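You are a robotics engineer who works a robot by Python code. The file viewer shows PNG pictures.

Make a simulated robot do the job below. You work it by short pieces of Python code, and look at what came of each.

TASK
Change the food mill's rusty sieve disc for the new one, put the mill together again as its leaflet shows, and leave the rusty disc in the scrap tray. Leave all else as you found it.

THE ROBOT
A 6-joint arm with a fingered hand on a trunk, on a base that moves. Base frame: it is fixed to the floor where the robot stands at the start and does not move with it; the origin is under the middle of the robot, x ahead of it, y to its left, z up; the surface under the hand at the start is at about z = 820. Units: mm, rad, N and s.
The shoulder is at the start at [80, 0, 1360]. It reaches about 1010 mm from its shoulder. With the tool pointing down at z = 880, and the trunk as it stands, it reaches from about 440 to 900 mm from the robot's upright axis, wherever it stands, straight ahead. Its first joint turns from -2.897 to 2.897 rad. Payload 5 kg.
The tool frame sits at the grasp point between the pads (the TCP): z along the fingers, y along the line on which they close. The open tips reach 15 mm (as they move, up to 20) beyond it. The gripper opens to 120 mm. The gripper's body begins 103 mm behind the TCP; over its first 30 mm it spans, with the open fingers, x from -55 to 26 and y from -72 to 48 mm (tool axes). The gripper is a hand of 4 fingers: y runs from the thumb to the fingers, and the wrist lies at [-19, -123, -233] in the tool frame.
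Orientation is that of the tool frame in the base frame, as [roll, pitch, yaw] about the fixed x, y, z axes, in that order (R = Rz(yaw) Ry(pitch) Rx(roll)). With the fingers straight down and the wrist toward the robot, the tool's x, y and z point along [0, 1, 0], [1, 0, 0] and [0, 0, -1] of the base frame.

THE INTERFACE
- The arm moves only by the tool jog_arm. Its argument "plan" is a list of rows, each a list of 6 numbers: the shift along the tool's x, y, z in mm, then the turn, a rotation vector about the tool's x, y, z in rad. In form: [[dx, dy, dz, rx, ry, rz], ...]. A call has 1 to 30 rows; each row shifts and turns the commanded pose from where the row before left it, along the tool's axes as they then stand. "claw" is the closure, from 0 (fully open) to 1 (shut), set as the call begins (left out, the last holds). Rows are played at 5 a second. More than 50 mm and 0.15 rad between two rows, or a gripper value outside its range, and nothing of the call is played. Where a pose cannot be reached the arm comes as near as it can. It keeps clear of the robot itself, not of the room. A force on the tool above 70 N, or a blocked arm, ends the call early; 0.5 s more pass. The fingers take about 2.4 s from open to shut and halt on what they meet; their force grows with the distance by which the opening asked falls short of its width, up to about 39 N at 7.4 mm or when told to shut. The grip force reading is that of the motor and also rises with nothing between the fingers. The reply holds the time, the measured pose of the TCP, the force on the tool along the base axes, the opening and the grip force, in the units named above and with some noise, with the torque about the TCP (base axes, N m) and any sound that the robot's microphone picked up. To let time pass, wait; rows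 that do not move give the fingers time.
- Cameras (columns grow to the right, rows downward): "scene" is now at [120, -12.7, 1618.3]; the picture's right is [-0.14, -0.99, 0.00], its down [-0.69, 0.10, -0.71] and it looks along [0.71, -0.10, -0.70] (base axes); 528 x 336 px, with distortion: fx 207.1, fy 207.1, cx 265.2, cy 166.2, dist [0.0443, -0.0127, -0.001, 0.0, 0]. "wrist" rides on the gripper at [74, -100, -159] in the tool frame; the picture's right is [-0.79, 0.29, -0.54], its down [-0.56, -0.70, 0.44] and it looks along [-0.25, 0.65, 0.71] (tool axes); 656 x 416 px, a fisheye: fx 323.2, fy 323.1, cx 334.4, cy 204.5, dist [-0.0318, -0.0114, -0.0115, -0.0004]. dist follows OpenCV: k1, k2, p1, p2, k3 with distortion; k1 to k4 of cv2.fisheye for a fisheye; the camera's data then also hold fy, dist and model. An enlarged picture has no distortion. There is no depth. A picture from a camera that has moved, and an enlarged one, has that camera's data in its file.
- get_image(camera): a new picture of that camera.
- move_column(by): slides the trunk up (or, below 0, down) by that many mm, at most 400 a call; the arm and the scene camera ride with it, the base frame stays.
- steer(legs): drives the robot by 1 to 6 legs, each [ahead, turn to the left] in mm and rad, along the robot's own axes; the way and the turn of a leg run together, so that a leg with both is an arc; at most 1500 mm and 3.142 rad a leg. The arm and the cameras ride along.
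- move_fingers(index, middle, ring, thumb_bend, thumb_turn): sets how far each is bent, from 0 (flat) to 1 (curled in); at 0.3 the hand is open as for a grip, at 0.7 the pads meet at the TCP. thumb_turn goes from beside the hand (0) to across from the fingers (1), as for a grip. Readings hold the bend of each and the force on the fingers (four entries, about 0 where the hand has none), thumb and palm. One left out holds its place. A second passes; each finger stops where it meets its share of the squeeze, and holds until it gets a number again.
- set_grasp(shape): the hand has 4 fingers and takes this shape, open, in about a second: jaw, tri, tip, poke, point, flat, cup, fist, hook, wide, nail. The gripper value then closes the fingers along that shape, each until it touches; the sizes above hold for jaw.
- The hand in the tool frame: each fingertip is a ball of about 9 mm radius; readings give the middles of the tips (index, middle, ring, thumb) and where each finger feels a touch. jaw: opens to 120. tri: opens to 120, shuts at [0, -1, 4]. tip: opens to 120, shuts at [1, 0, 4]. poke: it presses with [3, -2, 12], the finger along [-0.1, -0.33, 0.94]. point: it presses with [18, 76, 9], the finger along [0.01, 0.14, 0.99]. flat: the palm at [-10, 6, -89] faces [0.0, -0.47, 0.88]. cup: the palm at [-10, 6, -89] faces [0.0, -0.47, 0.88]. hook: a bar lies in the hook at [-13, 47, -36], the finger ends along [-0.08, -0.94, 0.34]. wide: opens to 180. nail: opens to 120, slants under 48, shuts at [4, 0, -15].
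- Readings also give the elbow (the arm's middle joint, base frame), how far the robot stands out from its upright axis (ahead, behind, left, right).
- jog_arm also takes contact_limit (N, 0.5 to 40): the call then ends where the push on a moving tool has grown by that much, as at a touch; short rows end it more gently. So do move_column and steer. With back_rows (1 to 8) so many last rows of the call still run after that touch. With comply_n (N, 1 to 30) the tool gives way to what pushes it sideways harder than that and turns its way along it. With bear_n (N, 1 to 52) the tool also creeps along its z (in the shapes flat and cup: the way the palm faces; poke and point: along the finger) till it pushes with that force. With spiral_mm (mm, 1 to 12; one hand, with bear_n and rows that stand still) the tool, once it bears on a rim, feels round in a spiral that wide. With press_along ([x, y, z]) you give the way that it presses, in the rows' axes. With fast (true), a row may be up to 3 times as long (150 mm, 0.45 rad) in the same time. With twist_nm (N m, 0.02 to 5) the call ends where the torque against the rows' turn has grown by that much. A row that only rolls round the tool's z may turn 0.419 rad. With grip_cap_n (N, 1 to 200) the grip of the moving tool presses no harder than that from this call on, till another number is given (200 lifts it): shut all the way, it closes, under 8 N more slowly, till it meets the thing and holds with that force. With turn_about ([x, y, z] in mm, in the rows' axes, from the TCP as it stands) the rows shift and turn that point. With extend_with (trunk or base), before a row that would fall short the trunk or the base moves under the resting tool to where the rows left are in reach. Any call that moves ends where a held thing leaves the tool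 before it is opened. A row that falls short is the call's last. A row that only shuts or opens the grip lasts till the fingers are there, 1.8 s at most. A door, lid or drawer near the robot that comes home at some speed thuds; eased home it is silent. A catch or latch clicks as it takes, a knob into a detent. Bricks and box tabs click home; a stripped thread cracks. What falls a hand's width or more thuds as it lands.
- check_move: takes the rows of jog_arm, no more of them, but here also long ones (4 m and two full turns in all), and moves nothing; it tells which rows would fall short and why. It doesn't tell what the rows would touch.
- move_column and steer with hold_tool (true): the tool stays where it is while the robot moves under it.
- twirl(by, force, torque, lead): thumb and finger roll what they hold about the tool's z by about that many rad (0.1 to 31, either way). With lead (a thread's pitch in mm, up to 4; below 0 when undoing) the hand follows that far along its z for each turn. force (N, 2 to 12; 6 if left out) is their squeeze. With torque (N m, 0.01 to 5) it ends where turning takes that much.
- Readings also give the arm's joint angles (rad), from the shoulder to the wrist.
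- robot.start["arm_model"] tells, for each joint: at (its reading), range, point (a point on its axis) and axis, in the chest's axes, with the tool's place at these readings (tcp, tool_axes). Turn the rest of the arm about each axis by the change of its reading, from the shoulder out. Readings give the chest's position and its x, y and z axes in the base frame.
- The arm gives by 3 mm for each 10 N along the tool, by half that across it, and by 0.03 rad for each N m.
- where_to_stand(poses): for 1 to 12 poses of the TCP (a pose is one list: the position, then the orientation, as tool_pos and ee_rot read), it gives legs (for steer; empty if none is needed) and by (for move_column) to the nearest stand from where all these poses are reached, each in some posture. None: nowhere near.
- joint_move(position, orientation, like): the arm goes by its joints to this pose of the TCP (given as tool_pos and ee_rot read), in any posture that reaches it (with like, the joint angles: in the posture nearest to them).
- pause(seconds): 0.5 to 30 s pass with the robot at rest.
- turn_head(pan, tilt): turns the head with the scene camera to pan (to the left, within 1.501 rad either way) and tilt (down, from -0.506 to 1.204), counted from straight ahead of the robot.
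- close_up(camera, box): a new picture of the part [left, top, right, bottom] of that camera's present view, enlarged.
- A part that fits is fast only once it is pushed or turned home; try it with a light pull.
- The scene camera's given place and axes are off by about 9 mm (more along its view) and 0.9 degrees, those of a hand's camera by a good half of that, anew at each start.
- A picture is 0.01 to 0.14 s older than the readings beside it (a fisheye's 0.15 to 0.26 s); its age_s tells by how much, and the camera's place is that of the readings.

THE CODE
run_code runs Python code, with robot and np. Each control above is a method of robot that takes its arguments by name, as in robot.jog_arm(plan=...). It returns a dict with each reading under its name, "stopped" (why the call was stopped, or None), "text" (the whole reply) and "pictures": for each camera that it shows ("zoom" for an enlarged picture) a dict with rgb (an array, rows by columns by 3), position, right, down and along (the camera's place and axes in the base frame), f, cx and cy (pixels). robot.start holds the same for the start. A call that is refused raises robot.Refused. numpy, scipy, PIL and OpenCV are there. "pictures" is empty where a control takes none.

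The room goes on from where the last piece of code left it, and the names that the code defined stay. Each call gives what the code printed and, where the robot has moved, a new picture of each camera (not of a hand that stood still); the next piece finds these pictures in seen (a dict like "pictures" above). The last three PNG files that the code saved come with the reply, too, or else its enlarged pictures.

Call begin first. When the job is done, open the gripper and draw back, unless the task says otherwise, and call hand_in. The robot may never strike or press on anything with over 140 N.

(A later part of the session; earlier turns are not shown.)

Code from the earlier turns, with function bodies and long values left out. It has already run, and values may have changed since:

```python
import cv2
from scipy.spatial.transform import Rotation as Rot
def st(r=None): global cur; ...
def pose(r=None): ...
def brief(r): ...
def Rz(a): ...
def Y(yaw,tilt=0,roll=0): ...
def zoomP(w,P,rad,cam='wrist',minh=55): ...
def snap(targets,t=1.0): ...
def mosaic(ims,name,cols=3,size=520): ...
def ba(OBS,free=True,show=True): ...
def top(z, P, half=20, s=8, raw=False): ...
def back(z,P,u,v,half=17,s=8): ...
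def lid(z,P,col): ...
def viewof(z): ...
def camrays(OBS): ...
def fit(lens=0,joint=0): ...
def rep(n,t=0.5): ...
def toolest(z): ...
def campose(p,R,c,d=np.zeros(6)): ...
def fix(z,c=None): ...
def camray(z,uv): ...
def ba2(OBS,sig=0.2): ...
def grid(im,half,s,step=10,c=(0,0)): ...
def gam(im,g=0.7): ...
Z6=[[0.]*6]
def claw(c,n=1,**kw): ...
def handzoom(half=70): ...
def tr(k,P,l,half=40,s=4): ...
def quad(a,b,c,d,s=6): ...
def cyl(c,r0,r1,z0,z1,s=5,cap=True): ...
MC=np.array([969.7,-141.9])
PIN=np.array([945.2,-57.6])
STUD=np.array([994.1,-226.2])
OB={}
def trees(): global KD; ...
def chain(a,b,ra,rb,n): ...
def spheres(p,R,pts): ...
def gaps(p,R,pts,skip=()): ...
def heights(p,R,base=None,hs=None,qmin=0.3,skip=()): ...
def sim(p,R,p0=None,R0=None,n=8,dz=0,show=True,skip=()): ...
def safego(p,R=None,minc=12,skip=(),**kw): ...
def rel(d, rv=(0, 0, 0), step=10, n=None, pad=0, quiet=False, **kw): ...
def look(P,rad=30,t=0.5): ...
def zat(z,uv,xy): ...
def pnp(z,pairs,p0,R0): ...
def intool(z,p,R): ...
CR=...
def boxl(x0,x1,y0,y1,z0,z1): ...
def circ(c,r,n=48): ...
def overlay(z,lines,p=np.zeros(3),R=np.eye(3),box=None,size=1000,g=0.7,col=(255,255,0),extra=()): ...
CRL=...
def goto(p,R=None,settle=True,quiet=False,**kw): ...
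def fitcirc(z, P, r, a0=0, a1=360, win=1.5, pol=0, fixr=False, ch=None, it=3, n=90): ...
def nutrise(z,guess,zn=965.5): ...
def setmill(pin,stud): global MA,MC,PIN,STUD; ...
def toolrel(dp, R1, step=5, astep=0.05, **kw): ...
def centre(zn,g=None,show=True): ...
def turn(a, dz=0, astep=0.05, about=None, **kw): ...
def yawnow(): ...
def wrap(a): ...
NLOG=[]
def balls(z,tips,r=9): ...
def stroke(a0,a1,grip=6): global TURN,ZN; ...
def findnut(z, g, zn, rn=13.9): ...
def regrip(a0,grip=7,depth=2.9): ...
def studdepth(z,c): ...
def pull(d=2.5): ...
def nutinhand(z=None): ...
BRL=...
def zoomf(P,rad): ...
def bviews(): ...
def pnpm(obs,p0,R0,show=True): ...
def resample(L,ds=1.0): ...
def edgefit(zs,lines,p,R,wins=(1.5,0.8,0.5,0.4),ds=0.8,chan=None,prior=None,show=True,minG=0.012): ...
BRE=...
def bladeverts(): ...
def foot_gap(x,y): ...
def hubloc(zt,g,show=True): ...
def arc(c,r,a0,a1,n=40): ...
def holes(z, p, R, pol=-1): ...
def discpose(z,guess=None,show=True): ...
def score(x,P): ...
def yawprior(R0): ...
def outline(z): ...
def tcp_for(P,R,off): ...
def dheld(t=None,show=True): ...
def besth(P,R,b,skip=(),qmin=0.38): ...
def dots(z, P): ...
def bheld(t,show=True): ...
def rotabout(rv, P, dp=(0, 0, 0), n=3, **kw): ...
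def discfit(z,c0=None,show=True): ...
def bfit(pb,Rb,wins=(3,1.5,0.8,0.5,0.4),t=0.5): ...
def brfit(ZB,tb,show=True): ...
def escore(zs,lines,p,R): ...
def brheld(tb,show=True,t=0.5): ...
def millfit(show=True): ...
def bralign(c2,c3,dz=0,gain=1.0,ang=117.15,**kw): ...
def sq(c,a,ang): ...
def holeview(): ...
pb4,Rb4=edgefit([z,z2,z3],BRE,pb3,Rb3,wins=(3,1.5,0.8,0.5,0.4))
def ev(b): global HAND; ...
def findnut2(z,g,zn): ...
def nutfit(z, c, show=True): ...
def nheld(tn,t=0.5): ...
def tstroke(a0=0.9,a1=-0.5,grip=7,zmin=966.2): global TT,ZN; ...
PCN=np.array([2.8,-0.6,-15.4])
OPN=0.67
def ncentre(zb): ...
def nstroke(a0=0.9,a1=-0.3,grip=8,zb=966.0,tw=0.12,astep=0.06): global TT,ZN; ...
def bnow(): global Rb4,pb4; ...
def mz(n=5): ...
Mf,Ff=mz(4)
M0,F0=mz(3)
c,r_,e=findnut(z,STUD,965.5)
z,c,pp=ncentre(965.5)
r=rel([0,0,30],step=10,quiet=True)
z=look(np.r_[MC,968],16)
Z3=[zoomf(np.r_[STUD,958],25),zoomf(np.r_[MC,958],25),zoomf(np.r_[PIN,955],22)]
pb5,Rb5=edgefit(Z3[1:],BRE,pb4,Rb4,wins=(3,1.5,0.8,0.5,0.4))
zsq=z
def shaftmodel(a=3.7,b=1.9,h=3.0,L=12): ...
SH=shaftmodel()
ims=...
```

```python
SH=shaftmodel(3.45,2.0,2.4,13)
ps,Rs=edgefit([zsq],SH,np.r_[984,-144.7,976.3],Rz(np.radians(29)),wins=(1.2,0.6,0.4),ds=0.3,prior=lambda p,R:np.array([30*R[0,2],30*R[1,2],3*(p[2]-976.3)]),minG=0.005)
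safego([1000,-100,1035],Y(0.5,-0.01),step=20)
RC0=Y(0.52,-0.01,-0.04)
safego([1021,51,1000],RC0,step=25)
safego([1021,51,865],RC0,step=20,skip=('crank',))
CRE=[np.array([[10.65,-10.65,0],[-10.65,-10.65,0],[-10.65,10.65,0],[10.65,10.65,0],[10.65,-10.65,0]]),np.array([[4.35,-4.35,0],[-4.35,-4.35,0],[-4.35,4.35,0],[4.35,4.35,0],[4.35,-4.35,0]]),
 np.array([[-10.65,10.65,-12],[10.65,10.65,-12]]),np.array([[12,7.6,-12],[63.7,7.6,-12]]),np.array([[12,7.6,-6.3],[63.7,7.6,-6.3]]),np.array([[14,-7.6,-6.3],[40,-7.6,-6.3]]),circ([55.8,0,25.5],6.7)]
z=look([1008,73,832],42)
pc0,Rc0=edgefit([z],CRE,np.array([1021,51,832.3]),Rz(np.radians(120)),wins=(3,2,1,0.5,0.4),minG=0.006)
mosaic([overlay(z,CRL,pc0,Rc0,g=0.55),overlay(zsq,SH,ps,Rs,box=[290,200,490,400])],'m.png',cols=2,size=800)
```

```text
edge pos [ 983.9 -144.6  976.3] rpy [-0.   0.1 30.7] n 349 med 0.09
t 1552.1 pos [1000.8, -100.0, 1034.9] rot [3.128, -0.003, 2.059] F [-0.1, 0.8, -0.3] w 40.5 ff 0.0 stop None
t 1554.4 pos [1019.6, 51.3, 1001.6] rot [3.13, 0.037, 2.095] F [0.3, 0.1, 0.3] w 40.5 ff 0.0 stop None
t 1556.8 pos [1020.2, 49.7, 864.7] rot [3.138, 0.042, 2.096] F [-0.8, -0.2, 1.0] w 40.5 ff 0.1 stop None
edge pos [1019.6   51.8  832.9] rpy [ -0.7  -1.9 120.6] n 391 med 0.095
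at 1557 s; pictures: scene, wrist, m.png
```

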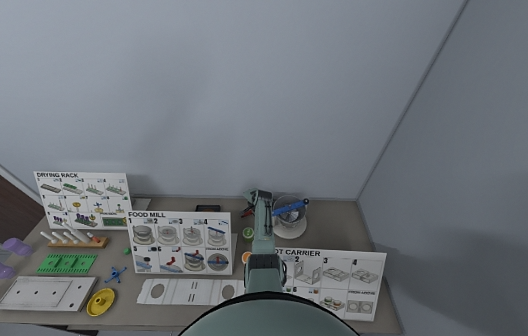

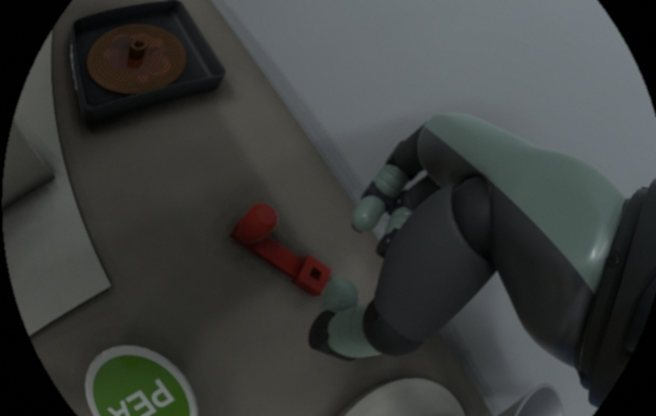

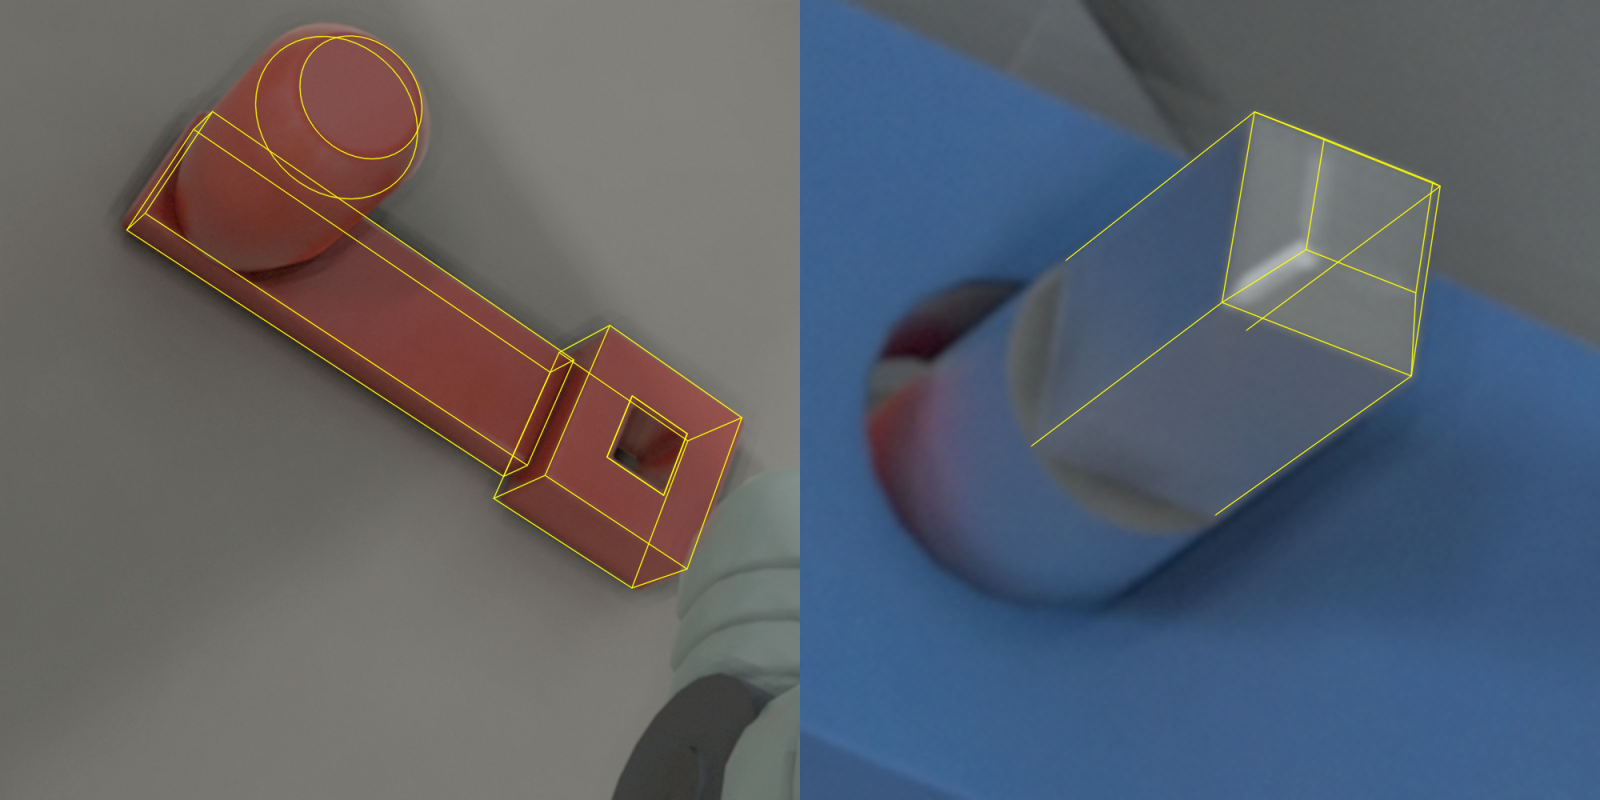

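```python
r=claw(0.72,3);print(r['width'],r['fingertips'])
ya=np.radians(120.6)-np.pi/2;RC0=Y(ya,-0.005,-0.04)
Pg=np.r_[pc0[:2]+3*np.array([np.cos(ya+np.pi/2),np.sin(ya+np.pi/2)]),846]
p,R=toolest(z);d=Pg-(p+RC0@PCN);print(d)
sim(pose()[0]+d+[0,0,-18],RC0,skip=('crank',))
r=toolrel(d,RC0,step=8,contact_limit=3);brief(r)
def cfit(pc,Rc,t=0.5,wins=(3,2,1,0.5,0.4),show=True):
    z=look(pc+Rc@[26,0,2],44,t);a,b=edgefit([z],CRE,pc,Rc,wins=wins,minG=0.006,show=False);tc=intool(z,a,b)
    if show: print('crank',a.round(1),Rot.from_matrix(b).as_euler('xyz',degrees=True).round(1),'tool',tc[0].round(1),Rot.from_matrix(tc[1]@np.diag([1,-1,-1])).as_euler('xyz',degrees=True).round(1),'s',round(escore([z],CRE,a,b),2),'w',cur['width'],cur.get('mean force'))
    return z,a,b,tc
z,pc1,Rc1,tc=cfit(pc0,Rc0)
mosaic([overlay(z,CRL,pc1,Rc1,g=0.55)],'m.png',cols=1,size=800);print(cur['joint angles'],cur['chest position'])
```

```text
32.8 [[3.0, 25.9, -14.3], [-11.2, -3.6, -56.4], [-32.4, -7.8, -65.0], [3.3, -27.7, -15.4]]
[  0.553   2.304 -33.506]
gaps {'hand': (22, 'bridge'), 'wrist': (22, 'bridge'), 'fore': (30, 'pc'), 'up': (126, 'pc')} ikerr 0.0 q [-0.01  0.62  0.    0.44  0.48 -0.48 -0.79]
t 1560.4 pos [1020.2, 52.3, 830.3] rot [3.138, 0.042, 2.096] F [0.3, -0.2, 0.1] w 32.8 ff 0.0 stop None
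crank [1019.    51.5  831.7] [ -0.1  -0.8 119.8] tool [ 0.5 -0.6 -1.5] [0.3 3.3 0.3] s 0.86 w 32.8 [0.19, -0.2, -0.42]
[-0.016, 0.538, 0.0, 0.653, 0.375, -0.6, -0.665] [299.5, -93.4, 1556.6]
at 1561 s; pictures: scene, wrist, m.png
```

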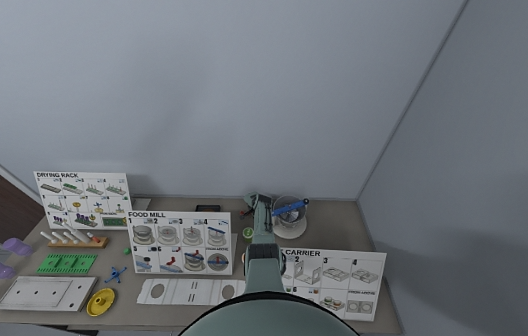

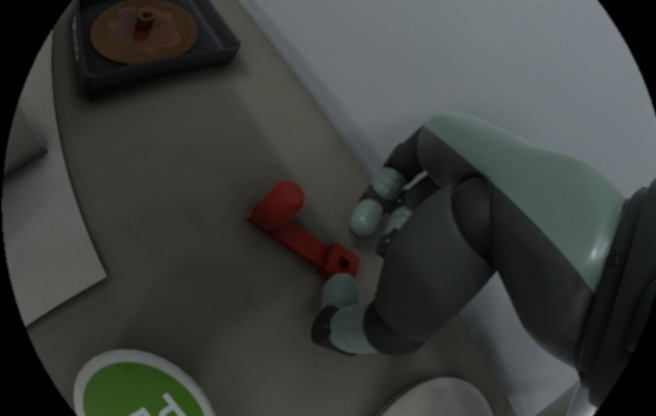

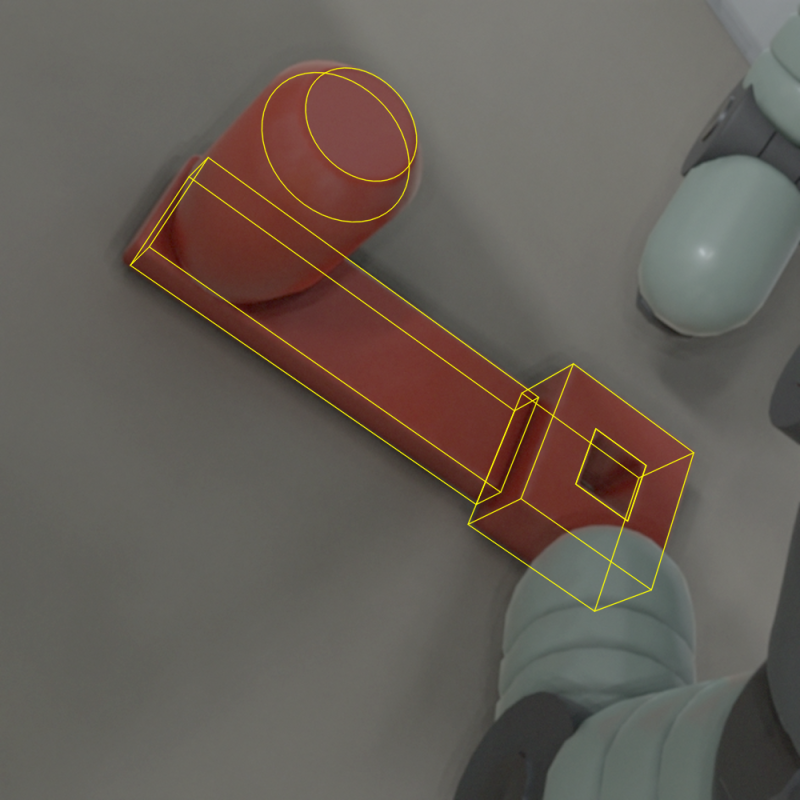

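```python
r=rel([0,0,-11],step=3,contact_limit=3)
r=rel([0,0,-9],step=1.0,contact_limit=2.0);print(r['finger forces'],r.get('touch'))
z,pc1,Rc1,tc=cfit(pc1,Rc1);zflat=z;CFLAT=(pc1,Rc1)
r=st(robot.jog_arm(plan=Z6*8,claw=1.0,grip_cap_n=11,bear_n=1.2));brief(r);print(r['finger forces'],r.get('touch'),r['fingertips'],r.get('mean force'))
z,pc1,Rc1,tc=cfit(pc1,Rc1);z0=z;a0=(pc1,Rc1)
r=rel([0,0,7],step=2)
def cheld(tc,**kw):
    p,R=pose();return cfit(p+R@tc[0],R@tc[1],**kw)
z,pc1,Rc1,tc=cheld(tc,wins=(4,3,2,1,0.5,0.4));print(cur['finger forces'],cur.get('touch'))
mosaic([overlay(z0,CRL,*a0,g=0.55),overlay(z,CRL,pc1,Rc1,g=0.55)],'m.png',cols=2,size=800)
```

```text
t 1562.2 pos [1021.4, 53.0, 819.4] rot [3.137, 0.042, 2.102] F [-0.6, -1.1, 0.1] w 32.8 ff 0.2 stop None
t 1564.3 pos [1022.1, 52.2, 814.2] rot [3.135, 0.043, 2.103] F [-0.9, 0.7, 1.0] w 32.9 ff 0.1 stop stopped in row 8: the force on the tool changed by as much as was asked; the commanded pose now lies on the row's line, as far along as the tool got
[1.2, 0.1, 0.0, 0.1, 0.0, 0.0] [[7.6, 21.3, -5.2], None, None, None]
crank [1019.7   51.2  831.5] [ -0.4  -1.  119.9] tool [ -0.3  -2.2 -17.5] [0.1 3.4 0.7] s 0.91 w 33.8 [-0.35, 0.06, 0.88]
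t 1568.4 pos [1023.0, 51.7, 815.0] rot [3.135, 0.043, 2.103] F [0.3, -0.2, 0.8] w 16.9 ff 11.1 stop None
[10.2, 0.0, 0.0, 0.0, 9.9, 0.0] [[3.2, 10.2, -12.6], None, None, [2.5, -11.9, -15.1]] [[4.6, 16.3, -15.0], [-10.7, -3.0, -68.6], [-33.4, -6.2, -77.8], [2.9, -19.8, -16.3]] [-0.17, -0.13, 1.51]
crank [1021.5   51.1  831.6] [  2.7  -0.3 122.3] tool [ -0.4  -0.9 -17.7] [ 3.   2.8 -1.8] s 0.84 w 16.9 [-0.15, -0.02, 1.05]
t 1570.0 pos [1022.4, 51.6, 821.2] rot [3.134, 0.043, 2.102] F [-0.1, 0.1, -0.1] w 16.5 ff 10.9 stop None
crank [1020.3   51.   838.5] [  2.    0.1 122.1] tool [ -0.1  -1.5 -17.8] [ 2.3  2.4 -1.5] s 0.85 w 16.5 [0.01, 0.14, -0.26]
[8.8, 0.0, 0.0, 0.0, 8.8, 0.0] [[3.2, 9.4, -13.6], None, None, [2.1, -12.3, -16.1]]
at 1571 s; pictures: scene, wrist, m.png
```

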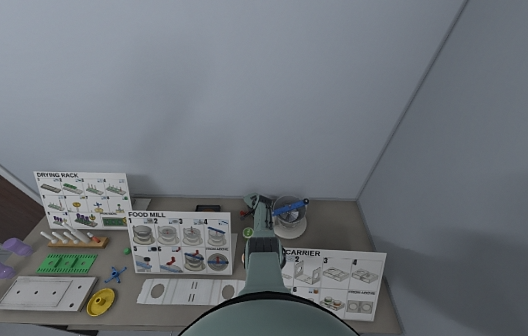

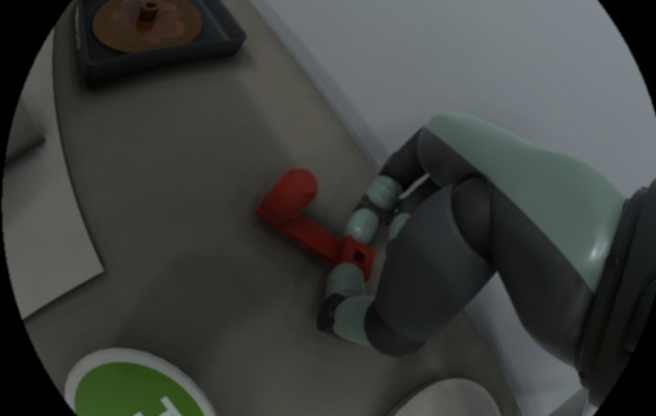

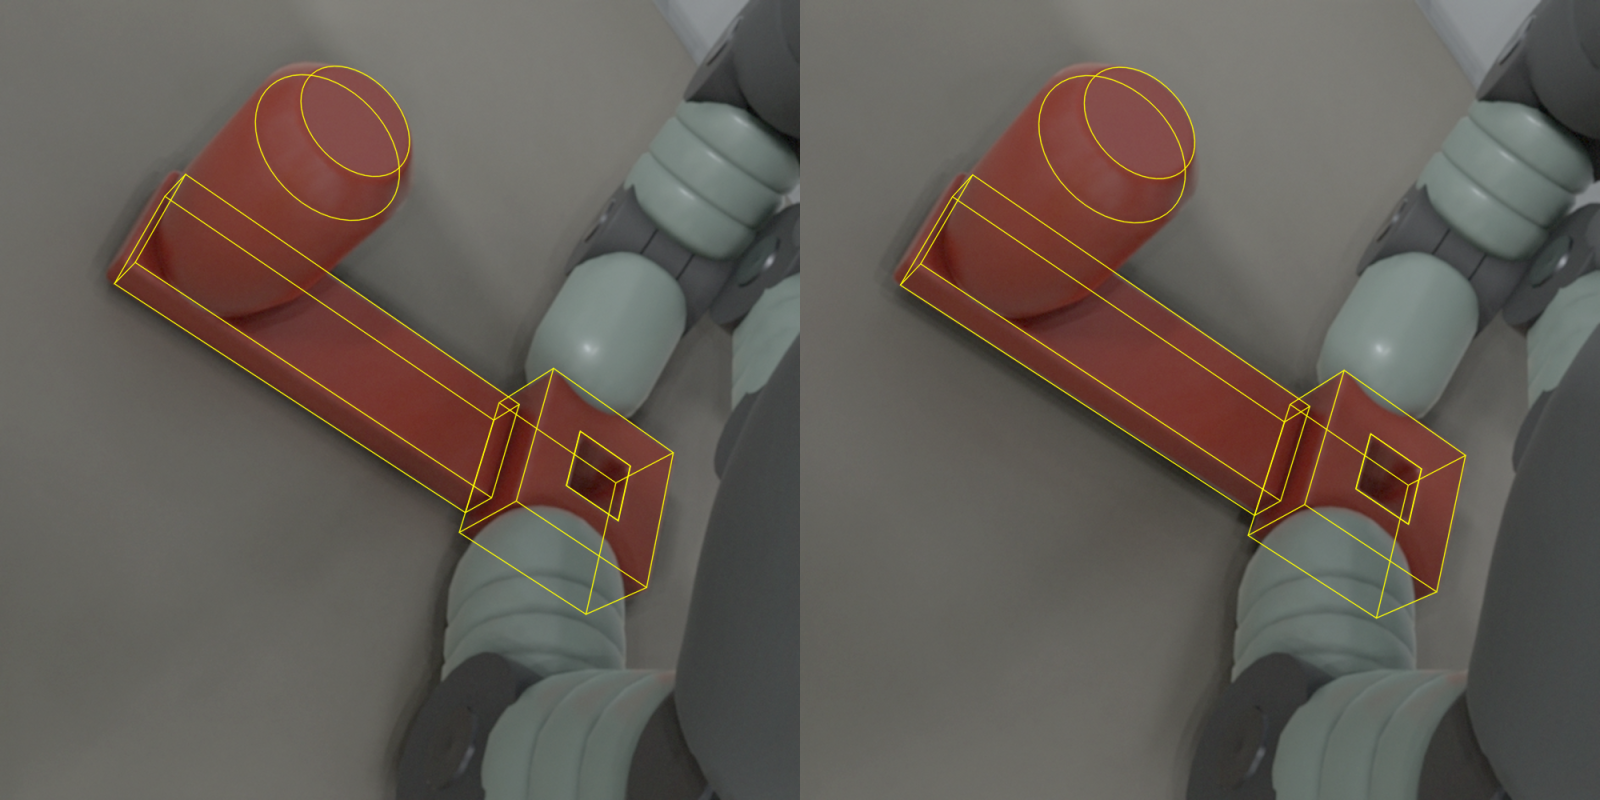

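```python
for k in range(3):
    z,pc1,Rc1,tc=cheld(tc,t=3.0);print(cur['finger forces'],cur.get('touch'))
Rct=Rot.from_euler('xyz',[-0.4,-1.0,30.0],degrees=True).as_matrix();Rh=Rct@tc[1].T;Ph=np.r_[983.5,-144.6,1015]-Rh@tc[0];print(Ph,Rot.from_matrix(Rh).as_euler('xyz'))
p,R=pose();P1=np.array([p[0]-4,p[1],1015]);sim(P1,R,skip=('crank',))
P2=np.array([985,-130,1015]);sim(P2,R,p0=P1,R0=R,skip=('crank',))
sim(Ph,Rh,p0=P2,R0=R,skip=('crank',))
sim(Ph-[0,0,43],Rh,p0=Ph,R0=Rh,skip=('crank','shaft'))
```

```text
crank [1019.9   51.1  838.6] [  2.2  -0.3 123.3] tool [  0.3  -1.9 -17.9] [ 2.5  2.7 -2.8] s 0.85 w 16.0 [0.04, 0.01, -0.32]
[9.8, 0.1, 0.1, 0.1, 9.8, 0.0] [[3.2, 8.8, -12.6], None, None, [2.4, -13.6, -15.2]]
crank [1019.3   51.2  838.6] [  0.3   0.5 119.2] tool [  0.6  -2.4 -18. ] [0.7 2.  1.3] s 0.86 w 16.7 [-0.11, 0.0, -0.15]
[9.9, 0.0, 0.0, 0.0, 9.8, 0.1] [[1.4, 8.5, -12.2], None, None, [3.4, -13.1, -15.2]]
crank [1019.4   50.8  838.7] [  0.6   0.4 121.3] tool [  0.2  -2.5 -18.1] [ 0.9  2.1 -0.8] s 0.87 w 16.7 [-0.07, 0.02, -0.47]
[9.9, 0.0, 0.0, 0.1, 10.0, 0.0] [[2.2, 9.2, -12.0], None, None, [2.9, -13.1, -15.9]]
[ 984.443 -147.404  996.962] [3.118 0.019 0.509]
gaps {'hand': (19, 'fm'), 'wrist': (45, 'bridge'), 'fore': (31, 'pc'), 'up': (126, 'pc')} ikerr 0.0 q [-0.02  0.42  0.    1.4   0.23 -1.21 -0.44]
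gaps {'hand': (33, 'wall'), 'wrist': (125, 'wall'), 'fore': (86, 'pc'), 'up': (138, 'pc')} ikerr 0.0 q [ 0.33  0.36  0.    1.5   0.42 -1.35 -0.76]
gaps {'hand': (30, 'shaft'), 'wrist': (150, 'wall'), 'fore': (77, 'pc'), 'up': (140, 'pc')} ikerr 0.0 q [ 0.03  0.39  0.    1.39 -0.61 -1.49  1.09]
gaps {'hand': (5, 'bridge'), 'wrist': (130, 'mill'), 'fore': (59, 'pc'), 'up': (141, 'pc')} ikerr 0.0 q [ 0.03  0.39  0.    1.27 -0.62 -1.39  1.16]
at 1580 s; pictures: scene, wrist, 2089_zoom.png, 2092_zoom.png, 2095_zoom.png
```

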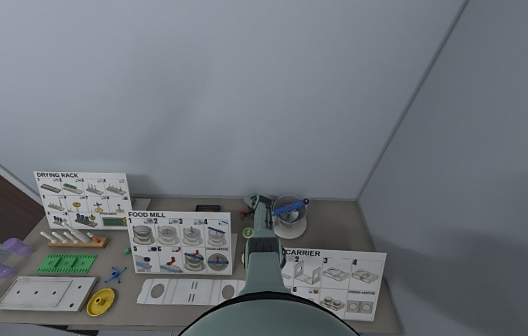

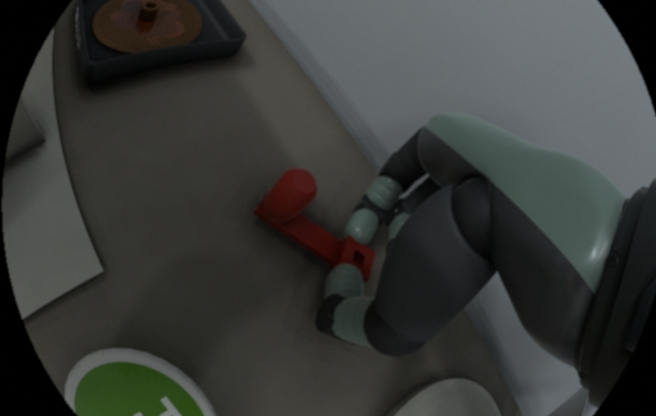

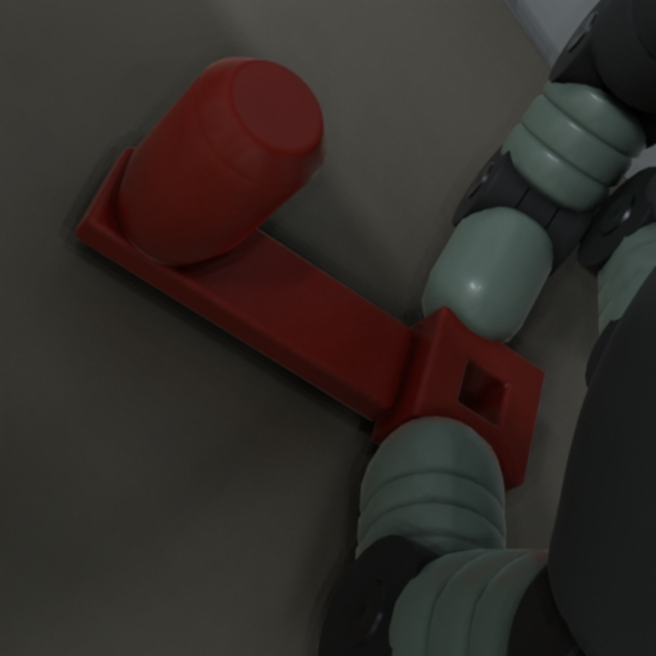

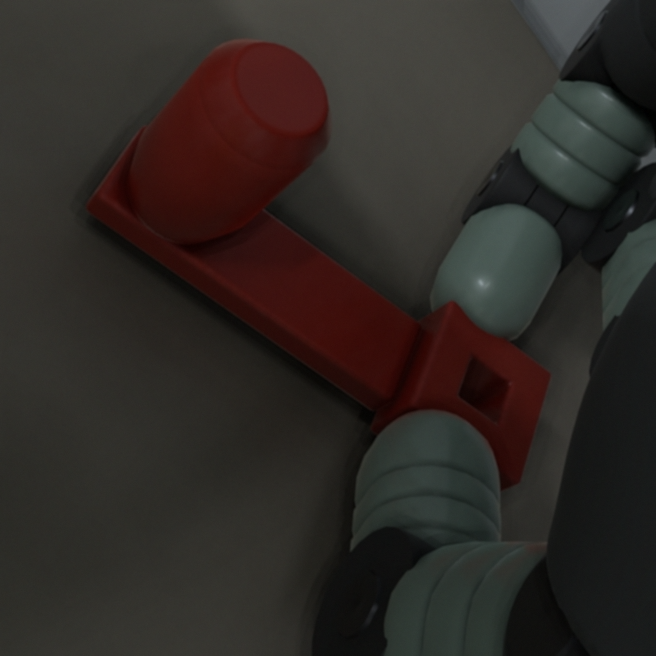

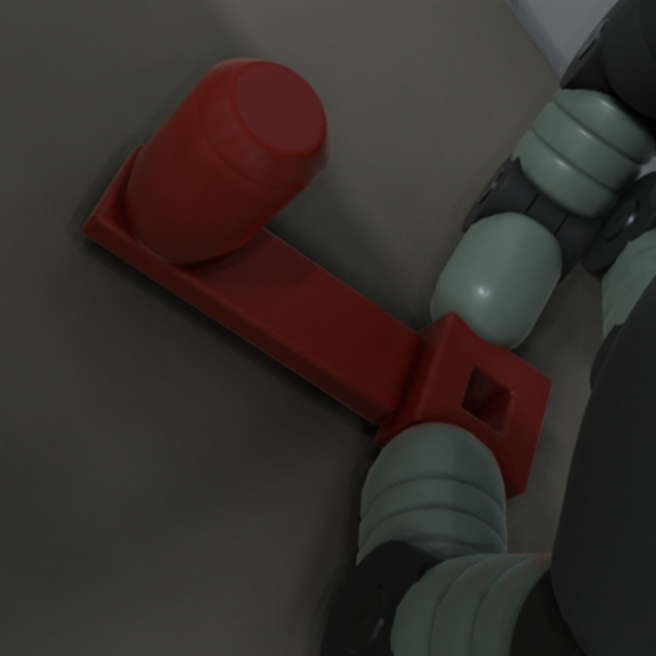

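```python
del OB['crank'];trees()
p,R=pose()
safego([p[0],p[1],900],R,step=10)
z,pc1,Rc1,tc=cheld(tc)
safego([p[0]-1,p[1],1012],R,step=15)
safego([985,-130,1012],R,step=18)
z,pc1,Rc1,tc=cheld(tc)
Rh=Rct@tc[1].T;Ph=np.r_[983.5,-144.6,1020]-Rh@tc[0]
safego(Ph,Rh,step=10,astep=0.07)
z,pc1,Rc1,tc=cheld(tc)
zs=zoomf(np.r_[MC,970],16)
def sfit(zs,ps,Rs,zt=976.3):
    return edgefit([zs],SH,np.r_[ps[:2],zt],Rs,wins=(2,1.2,0.6,0.4),ds=0.3,prior=lambda p,R:np.array([30*R[0,2],30*R[1,2],3*(p[2]-zt)]),minG=0.005)
ps1,Rs1=sfit(zs,ps,Rs)
mosaic([overlay(z,CRL,pc1,Rc1,g=0.6),overlay(zs,SH,ps1,Rs1)],'m.png',cols=2,size=800)
```

```text
t 1582.1 pos [1022.1, 51.9, 900.5] rot [3.136, 0.042, 2.104] F [0.0, -0.2, 0.2] w 16.7 ff 11.0 stop None
crank [1021.8   50.9  915.6] [  1.7   1.5 120.8] tool [ -1.3  -0.3 -15.5] [ 2.   0.9 -0.3] s 0.78 w 16.7 [0.29, 0.11, -0.24]
t 1585.1 pos [1022.0, 49.8, 1010.3] rot [3.136, 0.042, 2.104] F [0.9, 0.2, -0.4] w 16.7 ff 11.0 stop None
t 1588.1 pos [983.3, -128.9, 1012.5] rot [3.13, 0.042, 2.097] F [-0.1, -0.5, 0.4] w 16.7 ff 10.4 stop None
crank [ 983.7 -129.9 1027.3] [  1.6   1.8 120.5] tool [ -1.5  -0.1 -15.3] [ 2.2  0.6 -0.3] s 0.79 w 16.7 [0.01, -0.22, -0.22]
t 1594.2 pos [985.5, -144.8, 1004.4] rot [3.091, -0.005, 0.518] F [0.6, 0.0, 0.4] w 16.6 ff 10.4 stop None
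crank [ 983.5 -144.6 1020. ] [ 1.1  0.3 32.4] tool [ -1.3  -0.4 -16.3] [ 4.  -0.4 -2.7] s 0.83 w 16.6 [-0.34, -0.04, -0.09]
edge pos [ 982.2 -144.6  976.3] rpy [-3.1  1.  28.7] n 360 med 0.103
at 1595 s; pictures: scene, wrist, m.png
```

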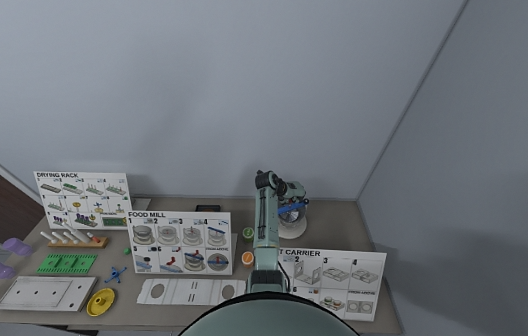

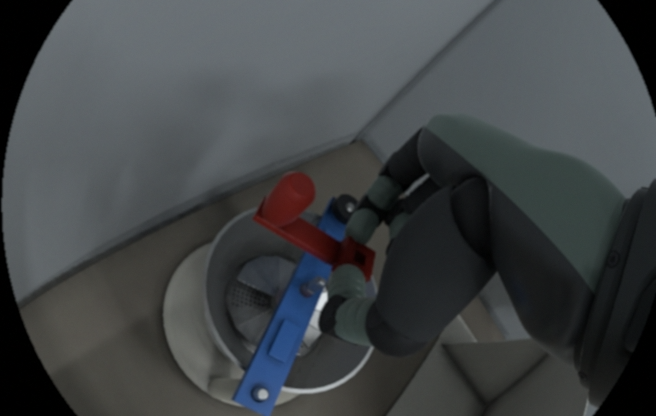

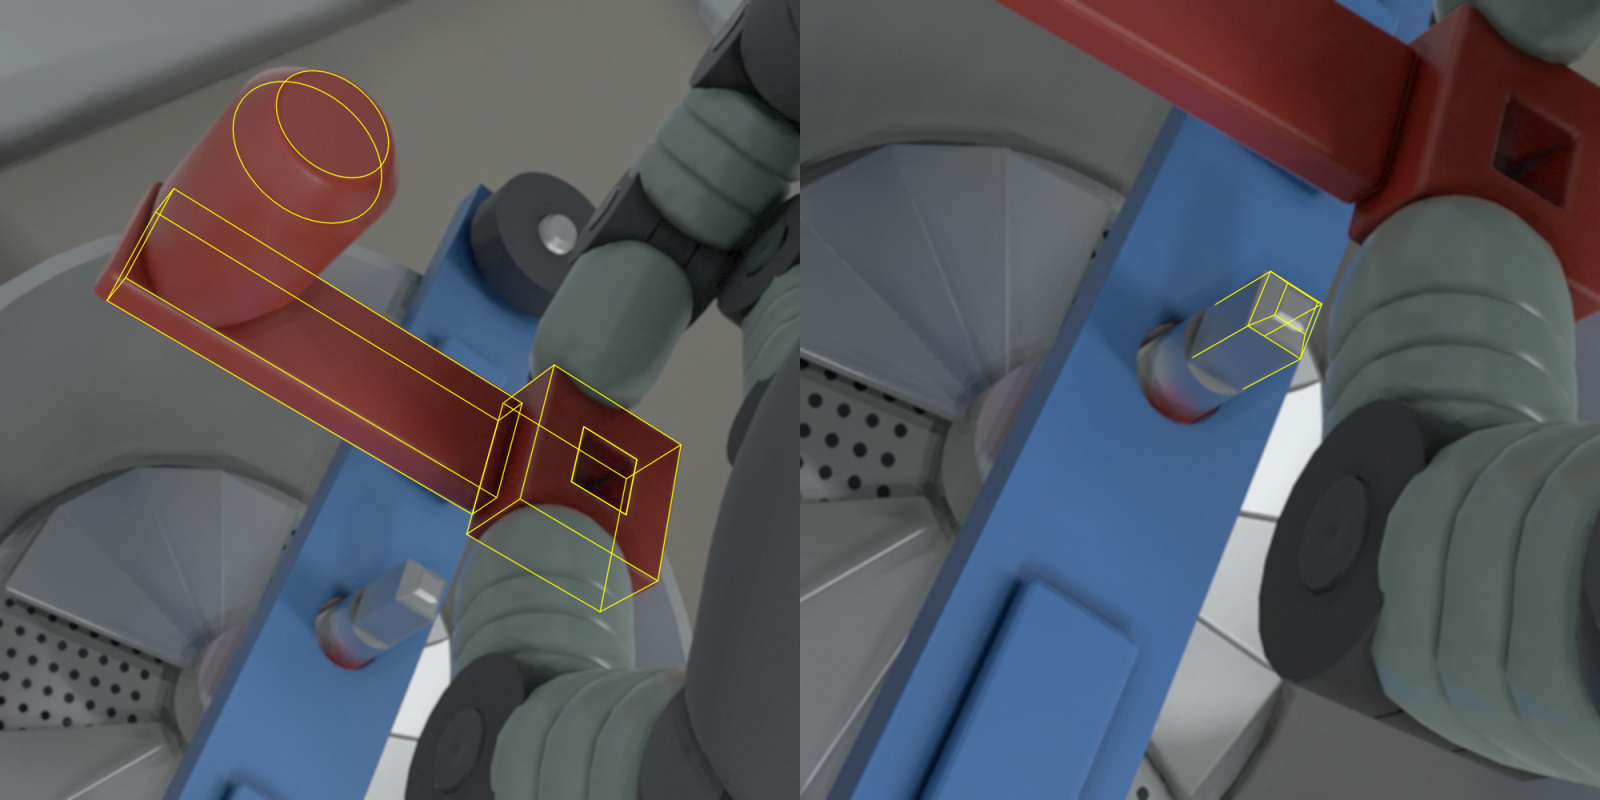

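```python
def cheld(tc,t=0.5,zt=-17.8,show=True):
    p,R=pose();z=look(p+R@tc[0]+R@tc[1]@[26,0,2],44,t);p,R=toolest(z)
    pr=lambda a,b:np.array([6*((R.T@(a-p))[2]-zt)])
    o=fix(z)['position'];a0=p+R@tc[0];v=a0-o;a0=a0+v*(zt-tc[0][2])/(R.T@v)[2]
    a,b=edgefit([z],CRE,a0,R@tc[1],wins=(3,2,1,0.5,0.4),minG=0.006,show=False,prior=pr);tc=intool(z,a,b)
    if show: print('crank',a.round(1),Rot.from_matrix(b).as_euler('xyz',degrees=True).round(1),'bottom',(a+b@[0,0,-12]).round(1),'tool',tc[0].round(1),'s',round(escore([z],CRE,a,b),2),'w',cur['width'],cur.get('mean force'),cur.get('touch'))
    return z,a,b,tc
z,pc1,Rc1,tc=cheld(tc);zs=zoomf(np.r_[MC,970],16);ps1,Rs1=sfit(zs,ps,Rs)
Z3=[zoomf(np.r_[MC,958],25),zoomf(np.r_[PIN,955],22),zoomf(np.r_[STUD,958],25)]
pb6,Rb6=edgefit(Z3,BRE,pb5,Rb5,wins=(3,1.5,0.8,0.5,0.4))
c,r_,e=fitcirc(Z3[1],np.r_[PIN,960],3.6,0,360,2.0,pol=-1);print('pin',c,r_,e)
Rct=Rot.from_euler('xyz',[-0.4,-0.8,29.7],degrees=True).as_matrix();rv=Rot.from_matrix(Rct@Rc1.T).as_rotvec()
dp=np.r_[ps1[:2]-pc1[:2],0];print(dp,np.degrees(rv))
r=rotabout(rv,pc1,dp)
r=rel([0,0,992.5-pc1[2]],step=6,contact_limit=2)
z,pc1,Rc1,tc=cheld(tc)
Z3=[zoomf(np.r_[MC,958],25),zoomf(np.r_[PIN,955],22),zoomf(np.r_[STUD,958],25)]
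pb7,Rb7=edgefit(Z3,BRE,pb6,Rb6,wins=(3,1.5,0.8,0.5,0.4));sp=ps1+pb7-pb6;print('shaft by bridge',sp)
c,r_,e=fitcirc(Z3[1],np.r_[PIN,960],3.6,0,360,2.0,pol=-1);print('pin',c,r_,e)
mosaic([overlay(z,CRL,pc1,Rc1,g=0.6,extra=[L@Rs1.T+sp for L in SH]),overlay(Z3[0],BRL,pb7,Rb7)],'m.png',cols=2,size=800)
```

```text
crank [ 983.2 -145.  1019.7] [ 1.2 -0.3 32.8] bottom [ 983.1 -144.7 1007.7] tool [ -1.6  -0.2 -16. ] s 0.85 w 16.6 [-0.02, 0.19, -0.47] [[0.9, 8.8, -12.1], None, None, [1.8, -12.9, -16.0]]
edge pos [ 982.1 -144.7  976.3] rpy [-3.2  0.9 28.7] n 359 med 0.099
edge pos [ 982.7 -142.8  954.3] rpy [ -1.3  -0.8 116.8] n 427 med 0.035
pin [942.584 -65.636 960.   ] 3.1814892290877004 0.07296845091122028
[-1.117  0.283  0.   ] [-1.091 -1.291 -3.095]
t 1597.8 pos [985.2, -146.9, 976.3] rot [3.067, -0.024, 0.463] F [0.4, -0.7, 0.0] w 16.5 ff 11.1 stop None
crank [ 983.2 -146.4  991.7] [ 0.4 -1.3 29. ] bottom [ 983.4 -146.2  979.7] tool [ -1.6   0.4 -15.7] s 0.88 w 16.5 [0.1, 0.1, -0.1] [[1.7, 8.7, -11.3], None, None, [2.1, -13.2, -14.9]]
edge pos [ 983.6 -143.3  953.6] rpy [ -1.6  -0.7 116.8] n 426 med 0.044
shaft by bridge [ 982.99  -145.153  975.619]
pin [943.88  -66.149 960.   ] 2.94907045677888 0.03396250217624708
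at 1598 s; pictures: scene, wrist, m.png
```

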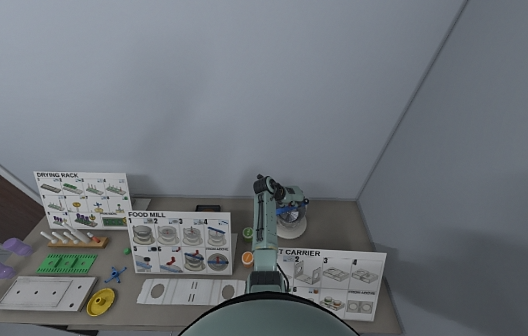

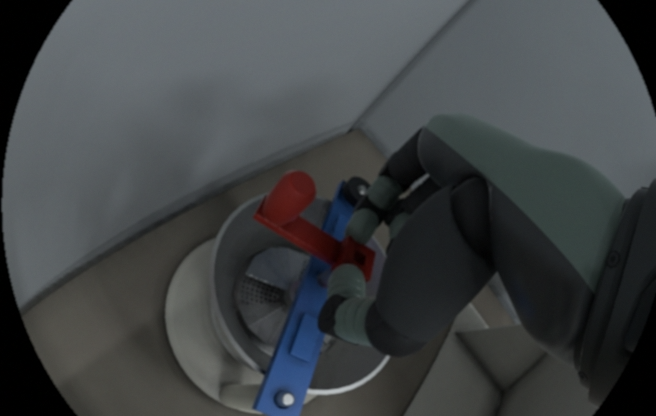

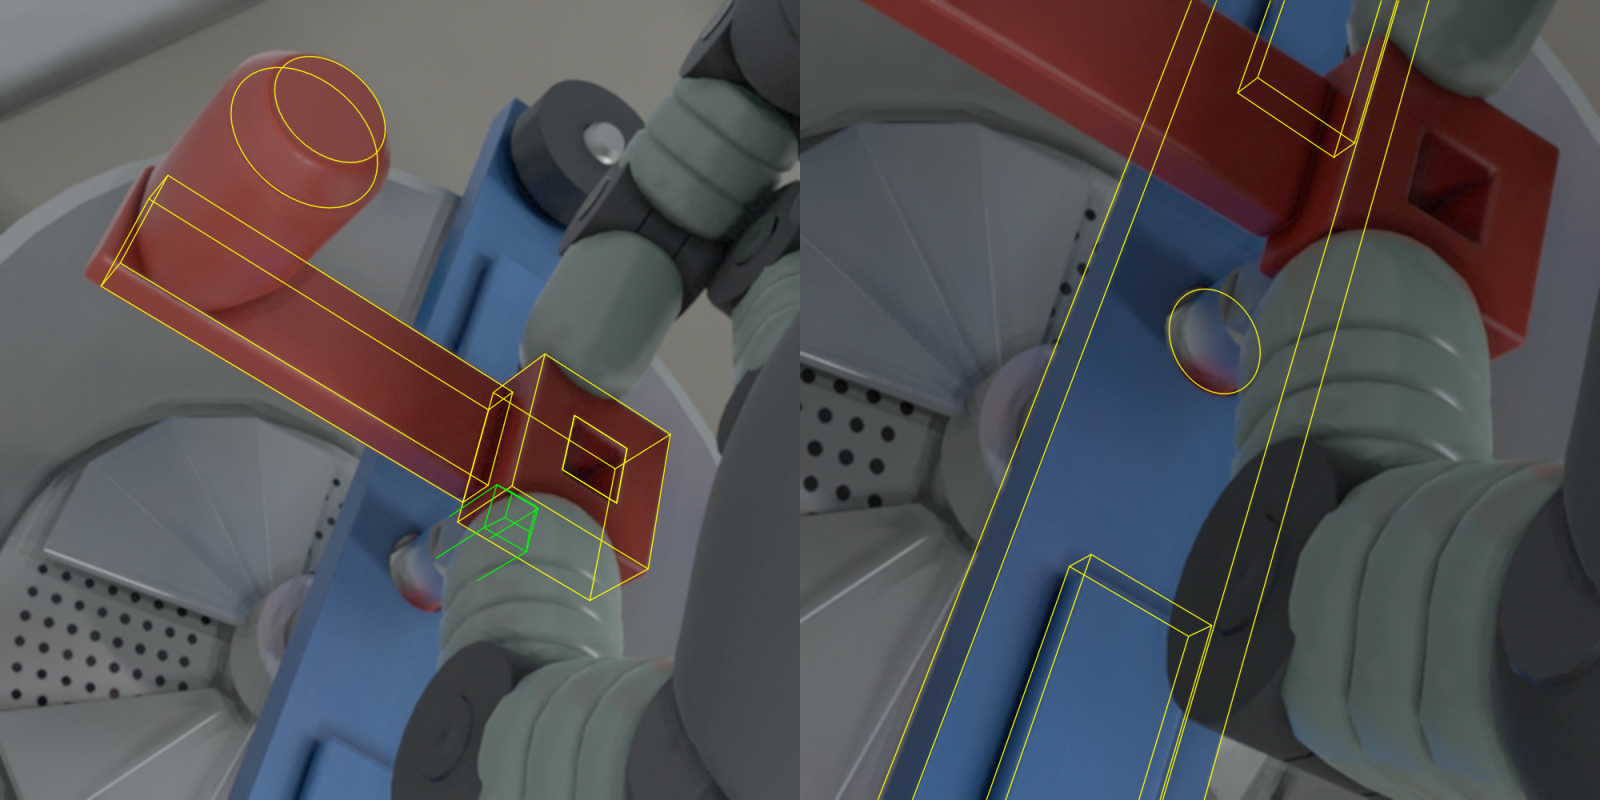

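```python
r=rel([-0.3,0,-12],step=1.0,contact_limit=1.8)
z,pc1,Rc1,tc=cheld(tc);zh=zoomf(pc1,14)
mosaic([overlay(z,CRL,pc1,Rc1,g=0.6),gam(zh['rgb'],0.6)],'m.png',cols=2,size=800)
```

```text
t 1601.2 pos [985.3, -145.1, 966.4] rot [3.067, -0.024, 0.463] F [0.4, -0.4, -0.4] w 16.6 ff 10.5 stop None
crank [ 983.1 -143.7  981.6] [-0.4 -0.6 26.5] bottom [ 983.2 -143.7  969.6] tool [ -0.6  -0.5 -16.4] s 0.86 w 16.6 [-0.19, -0.14, -0.09] [[2.1, 8.9, -13.4], None, None, [1.4, -12.8, -15.2]]
at 1602 s; pictures: scene, wrist, m.png
```

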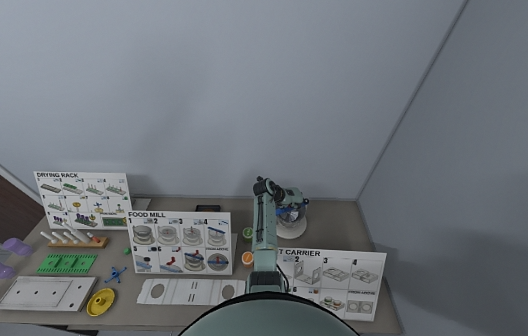

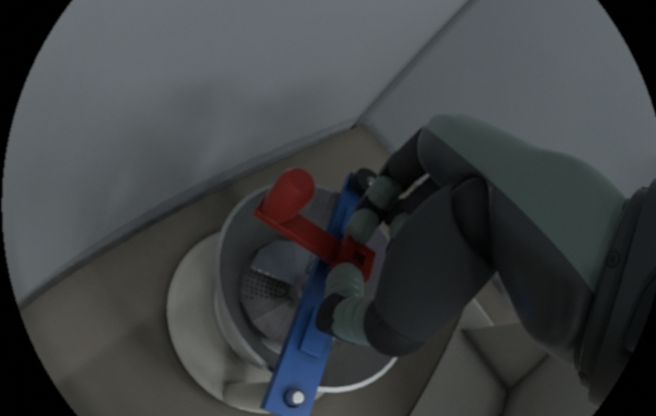

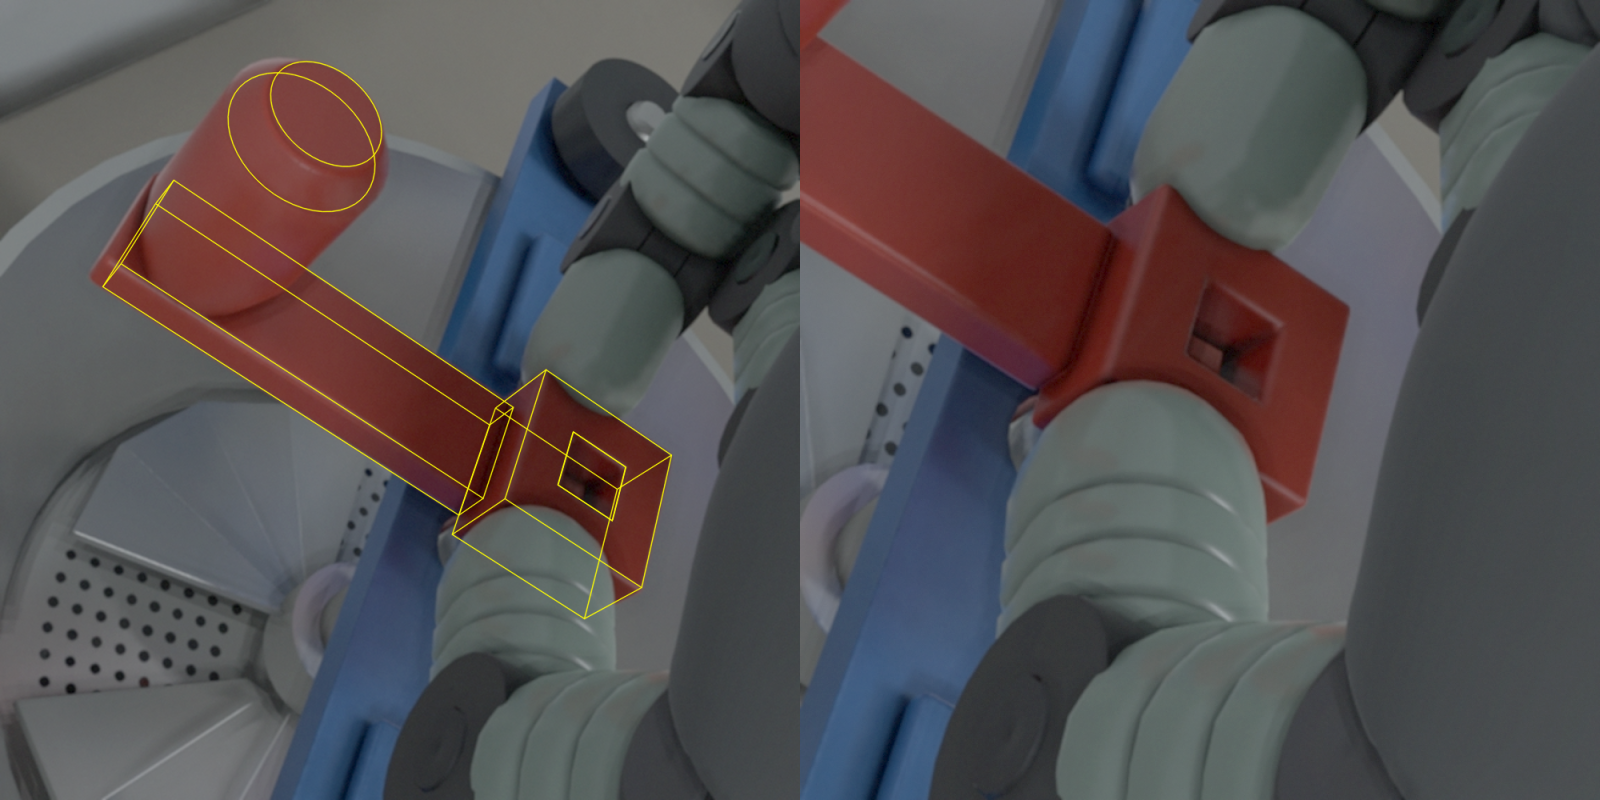

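```python
r=rel([0,0,-14],step=1.0,contact_limit=2.5);print(r.get('sound'),r['finger forces'],r.get('touch'))
z,pc1,Rc1,tc=cheld(tc);zh=zoomf(pc1,14)
mosaic([overlay(z,CRL,pc1,Rc1,g=0.6),gam(zh['rgb'],0.6)],'m.png',cols=2,size=800)
```

```text
t 1604.7 pos [984.8, -145.1, 955.4] rot [3.067, -0.024, 0.463] F [-1.1, -0.1, 1.3] w 16.6 ff 11.1 stop stopped in row 12: the force on the tool changed by as much as was asked; the commanded pose now lies on the row's line, as far along as the tool got
None [9.6, 0.0, 0.0, 0.1, 9.8, 0.0] [[2.8, 9.5, -12.5], None, None, [2.0, -12.4, -14.9]]
crank [ 983.  -144.3  971.7] [-0.2  1.2 27.7] bottom [ 982.8 -144.5  959.7] tool [ -1.1  -0.1 -16.1] s 0.86 w 16.6 [-0.24, 0.12, 0.65] [[2.1, 9.5, -11.4], None, None, [1.9, -12.3, -14.5]]
at 1605 s; pictures: scene, wrist, m.png
```

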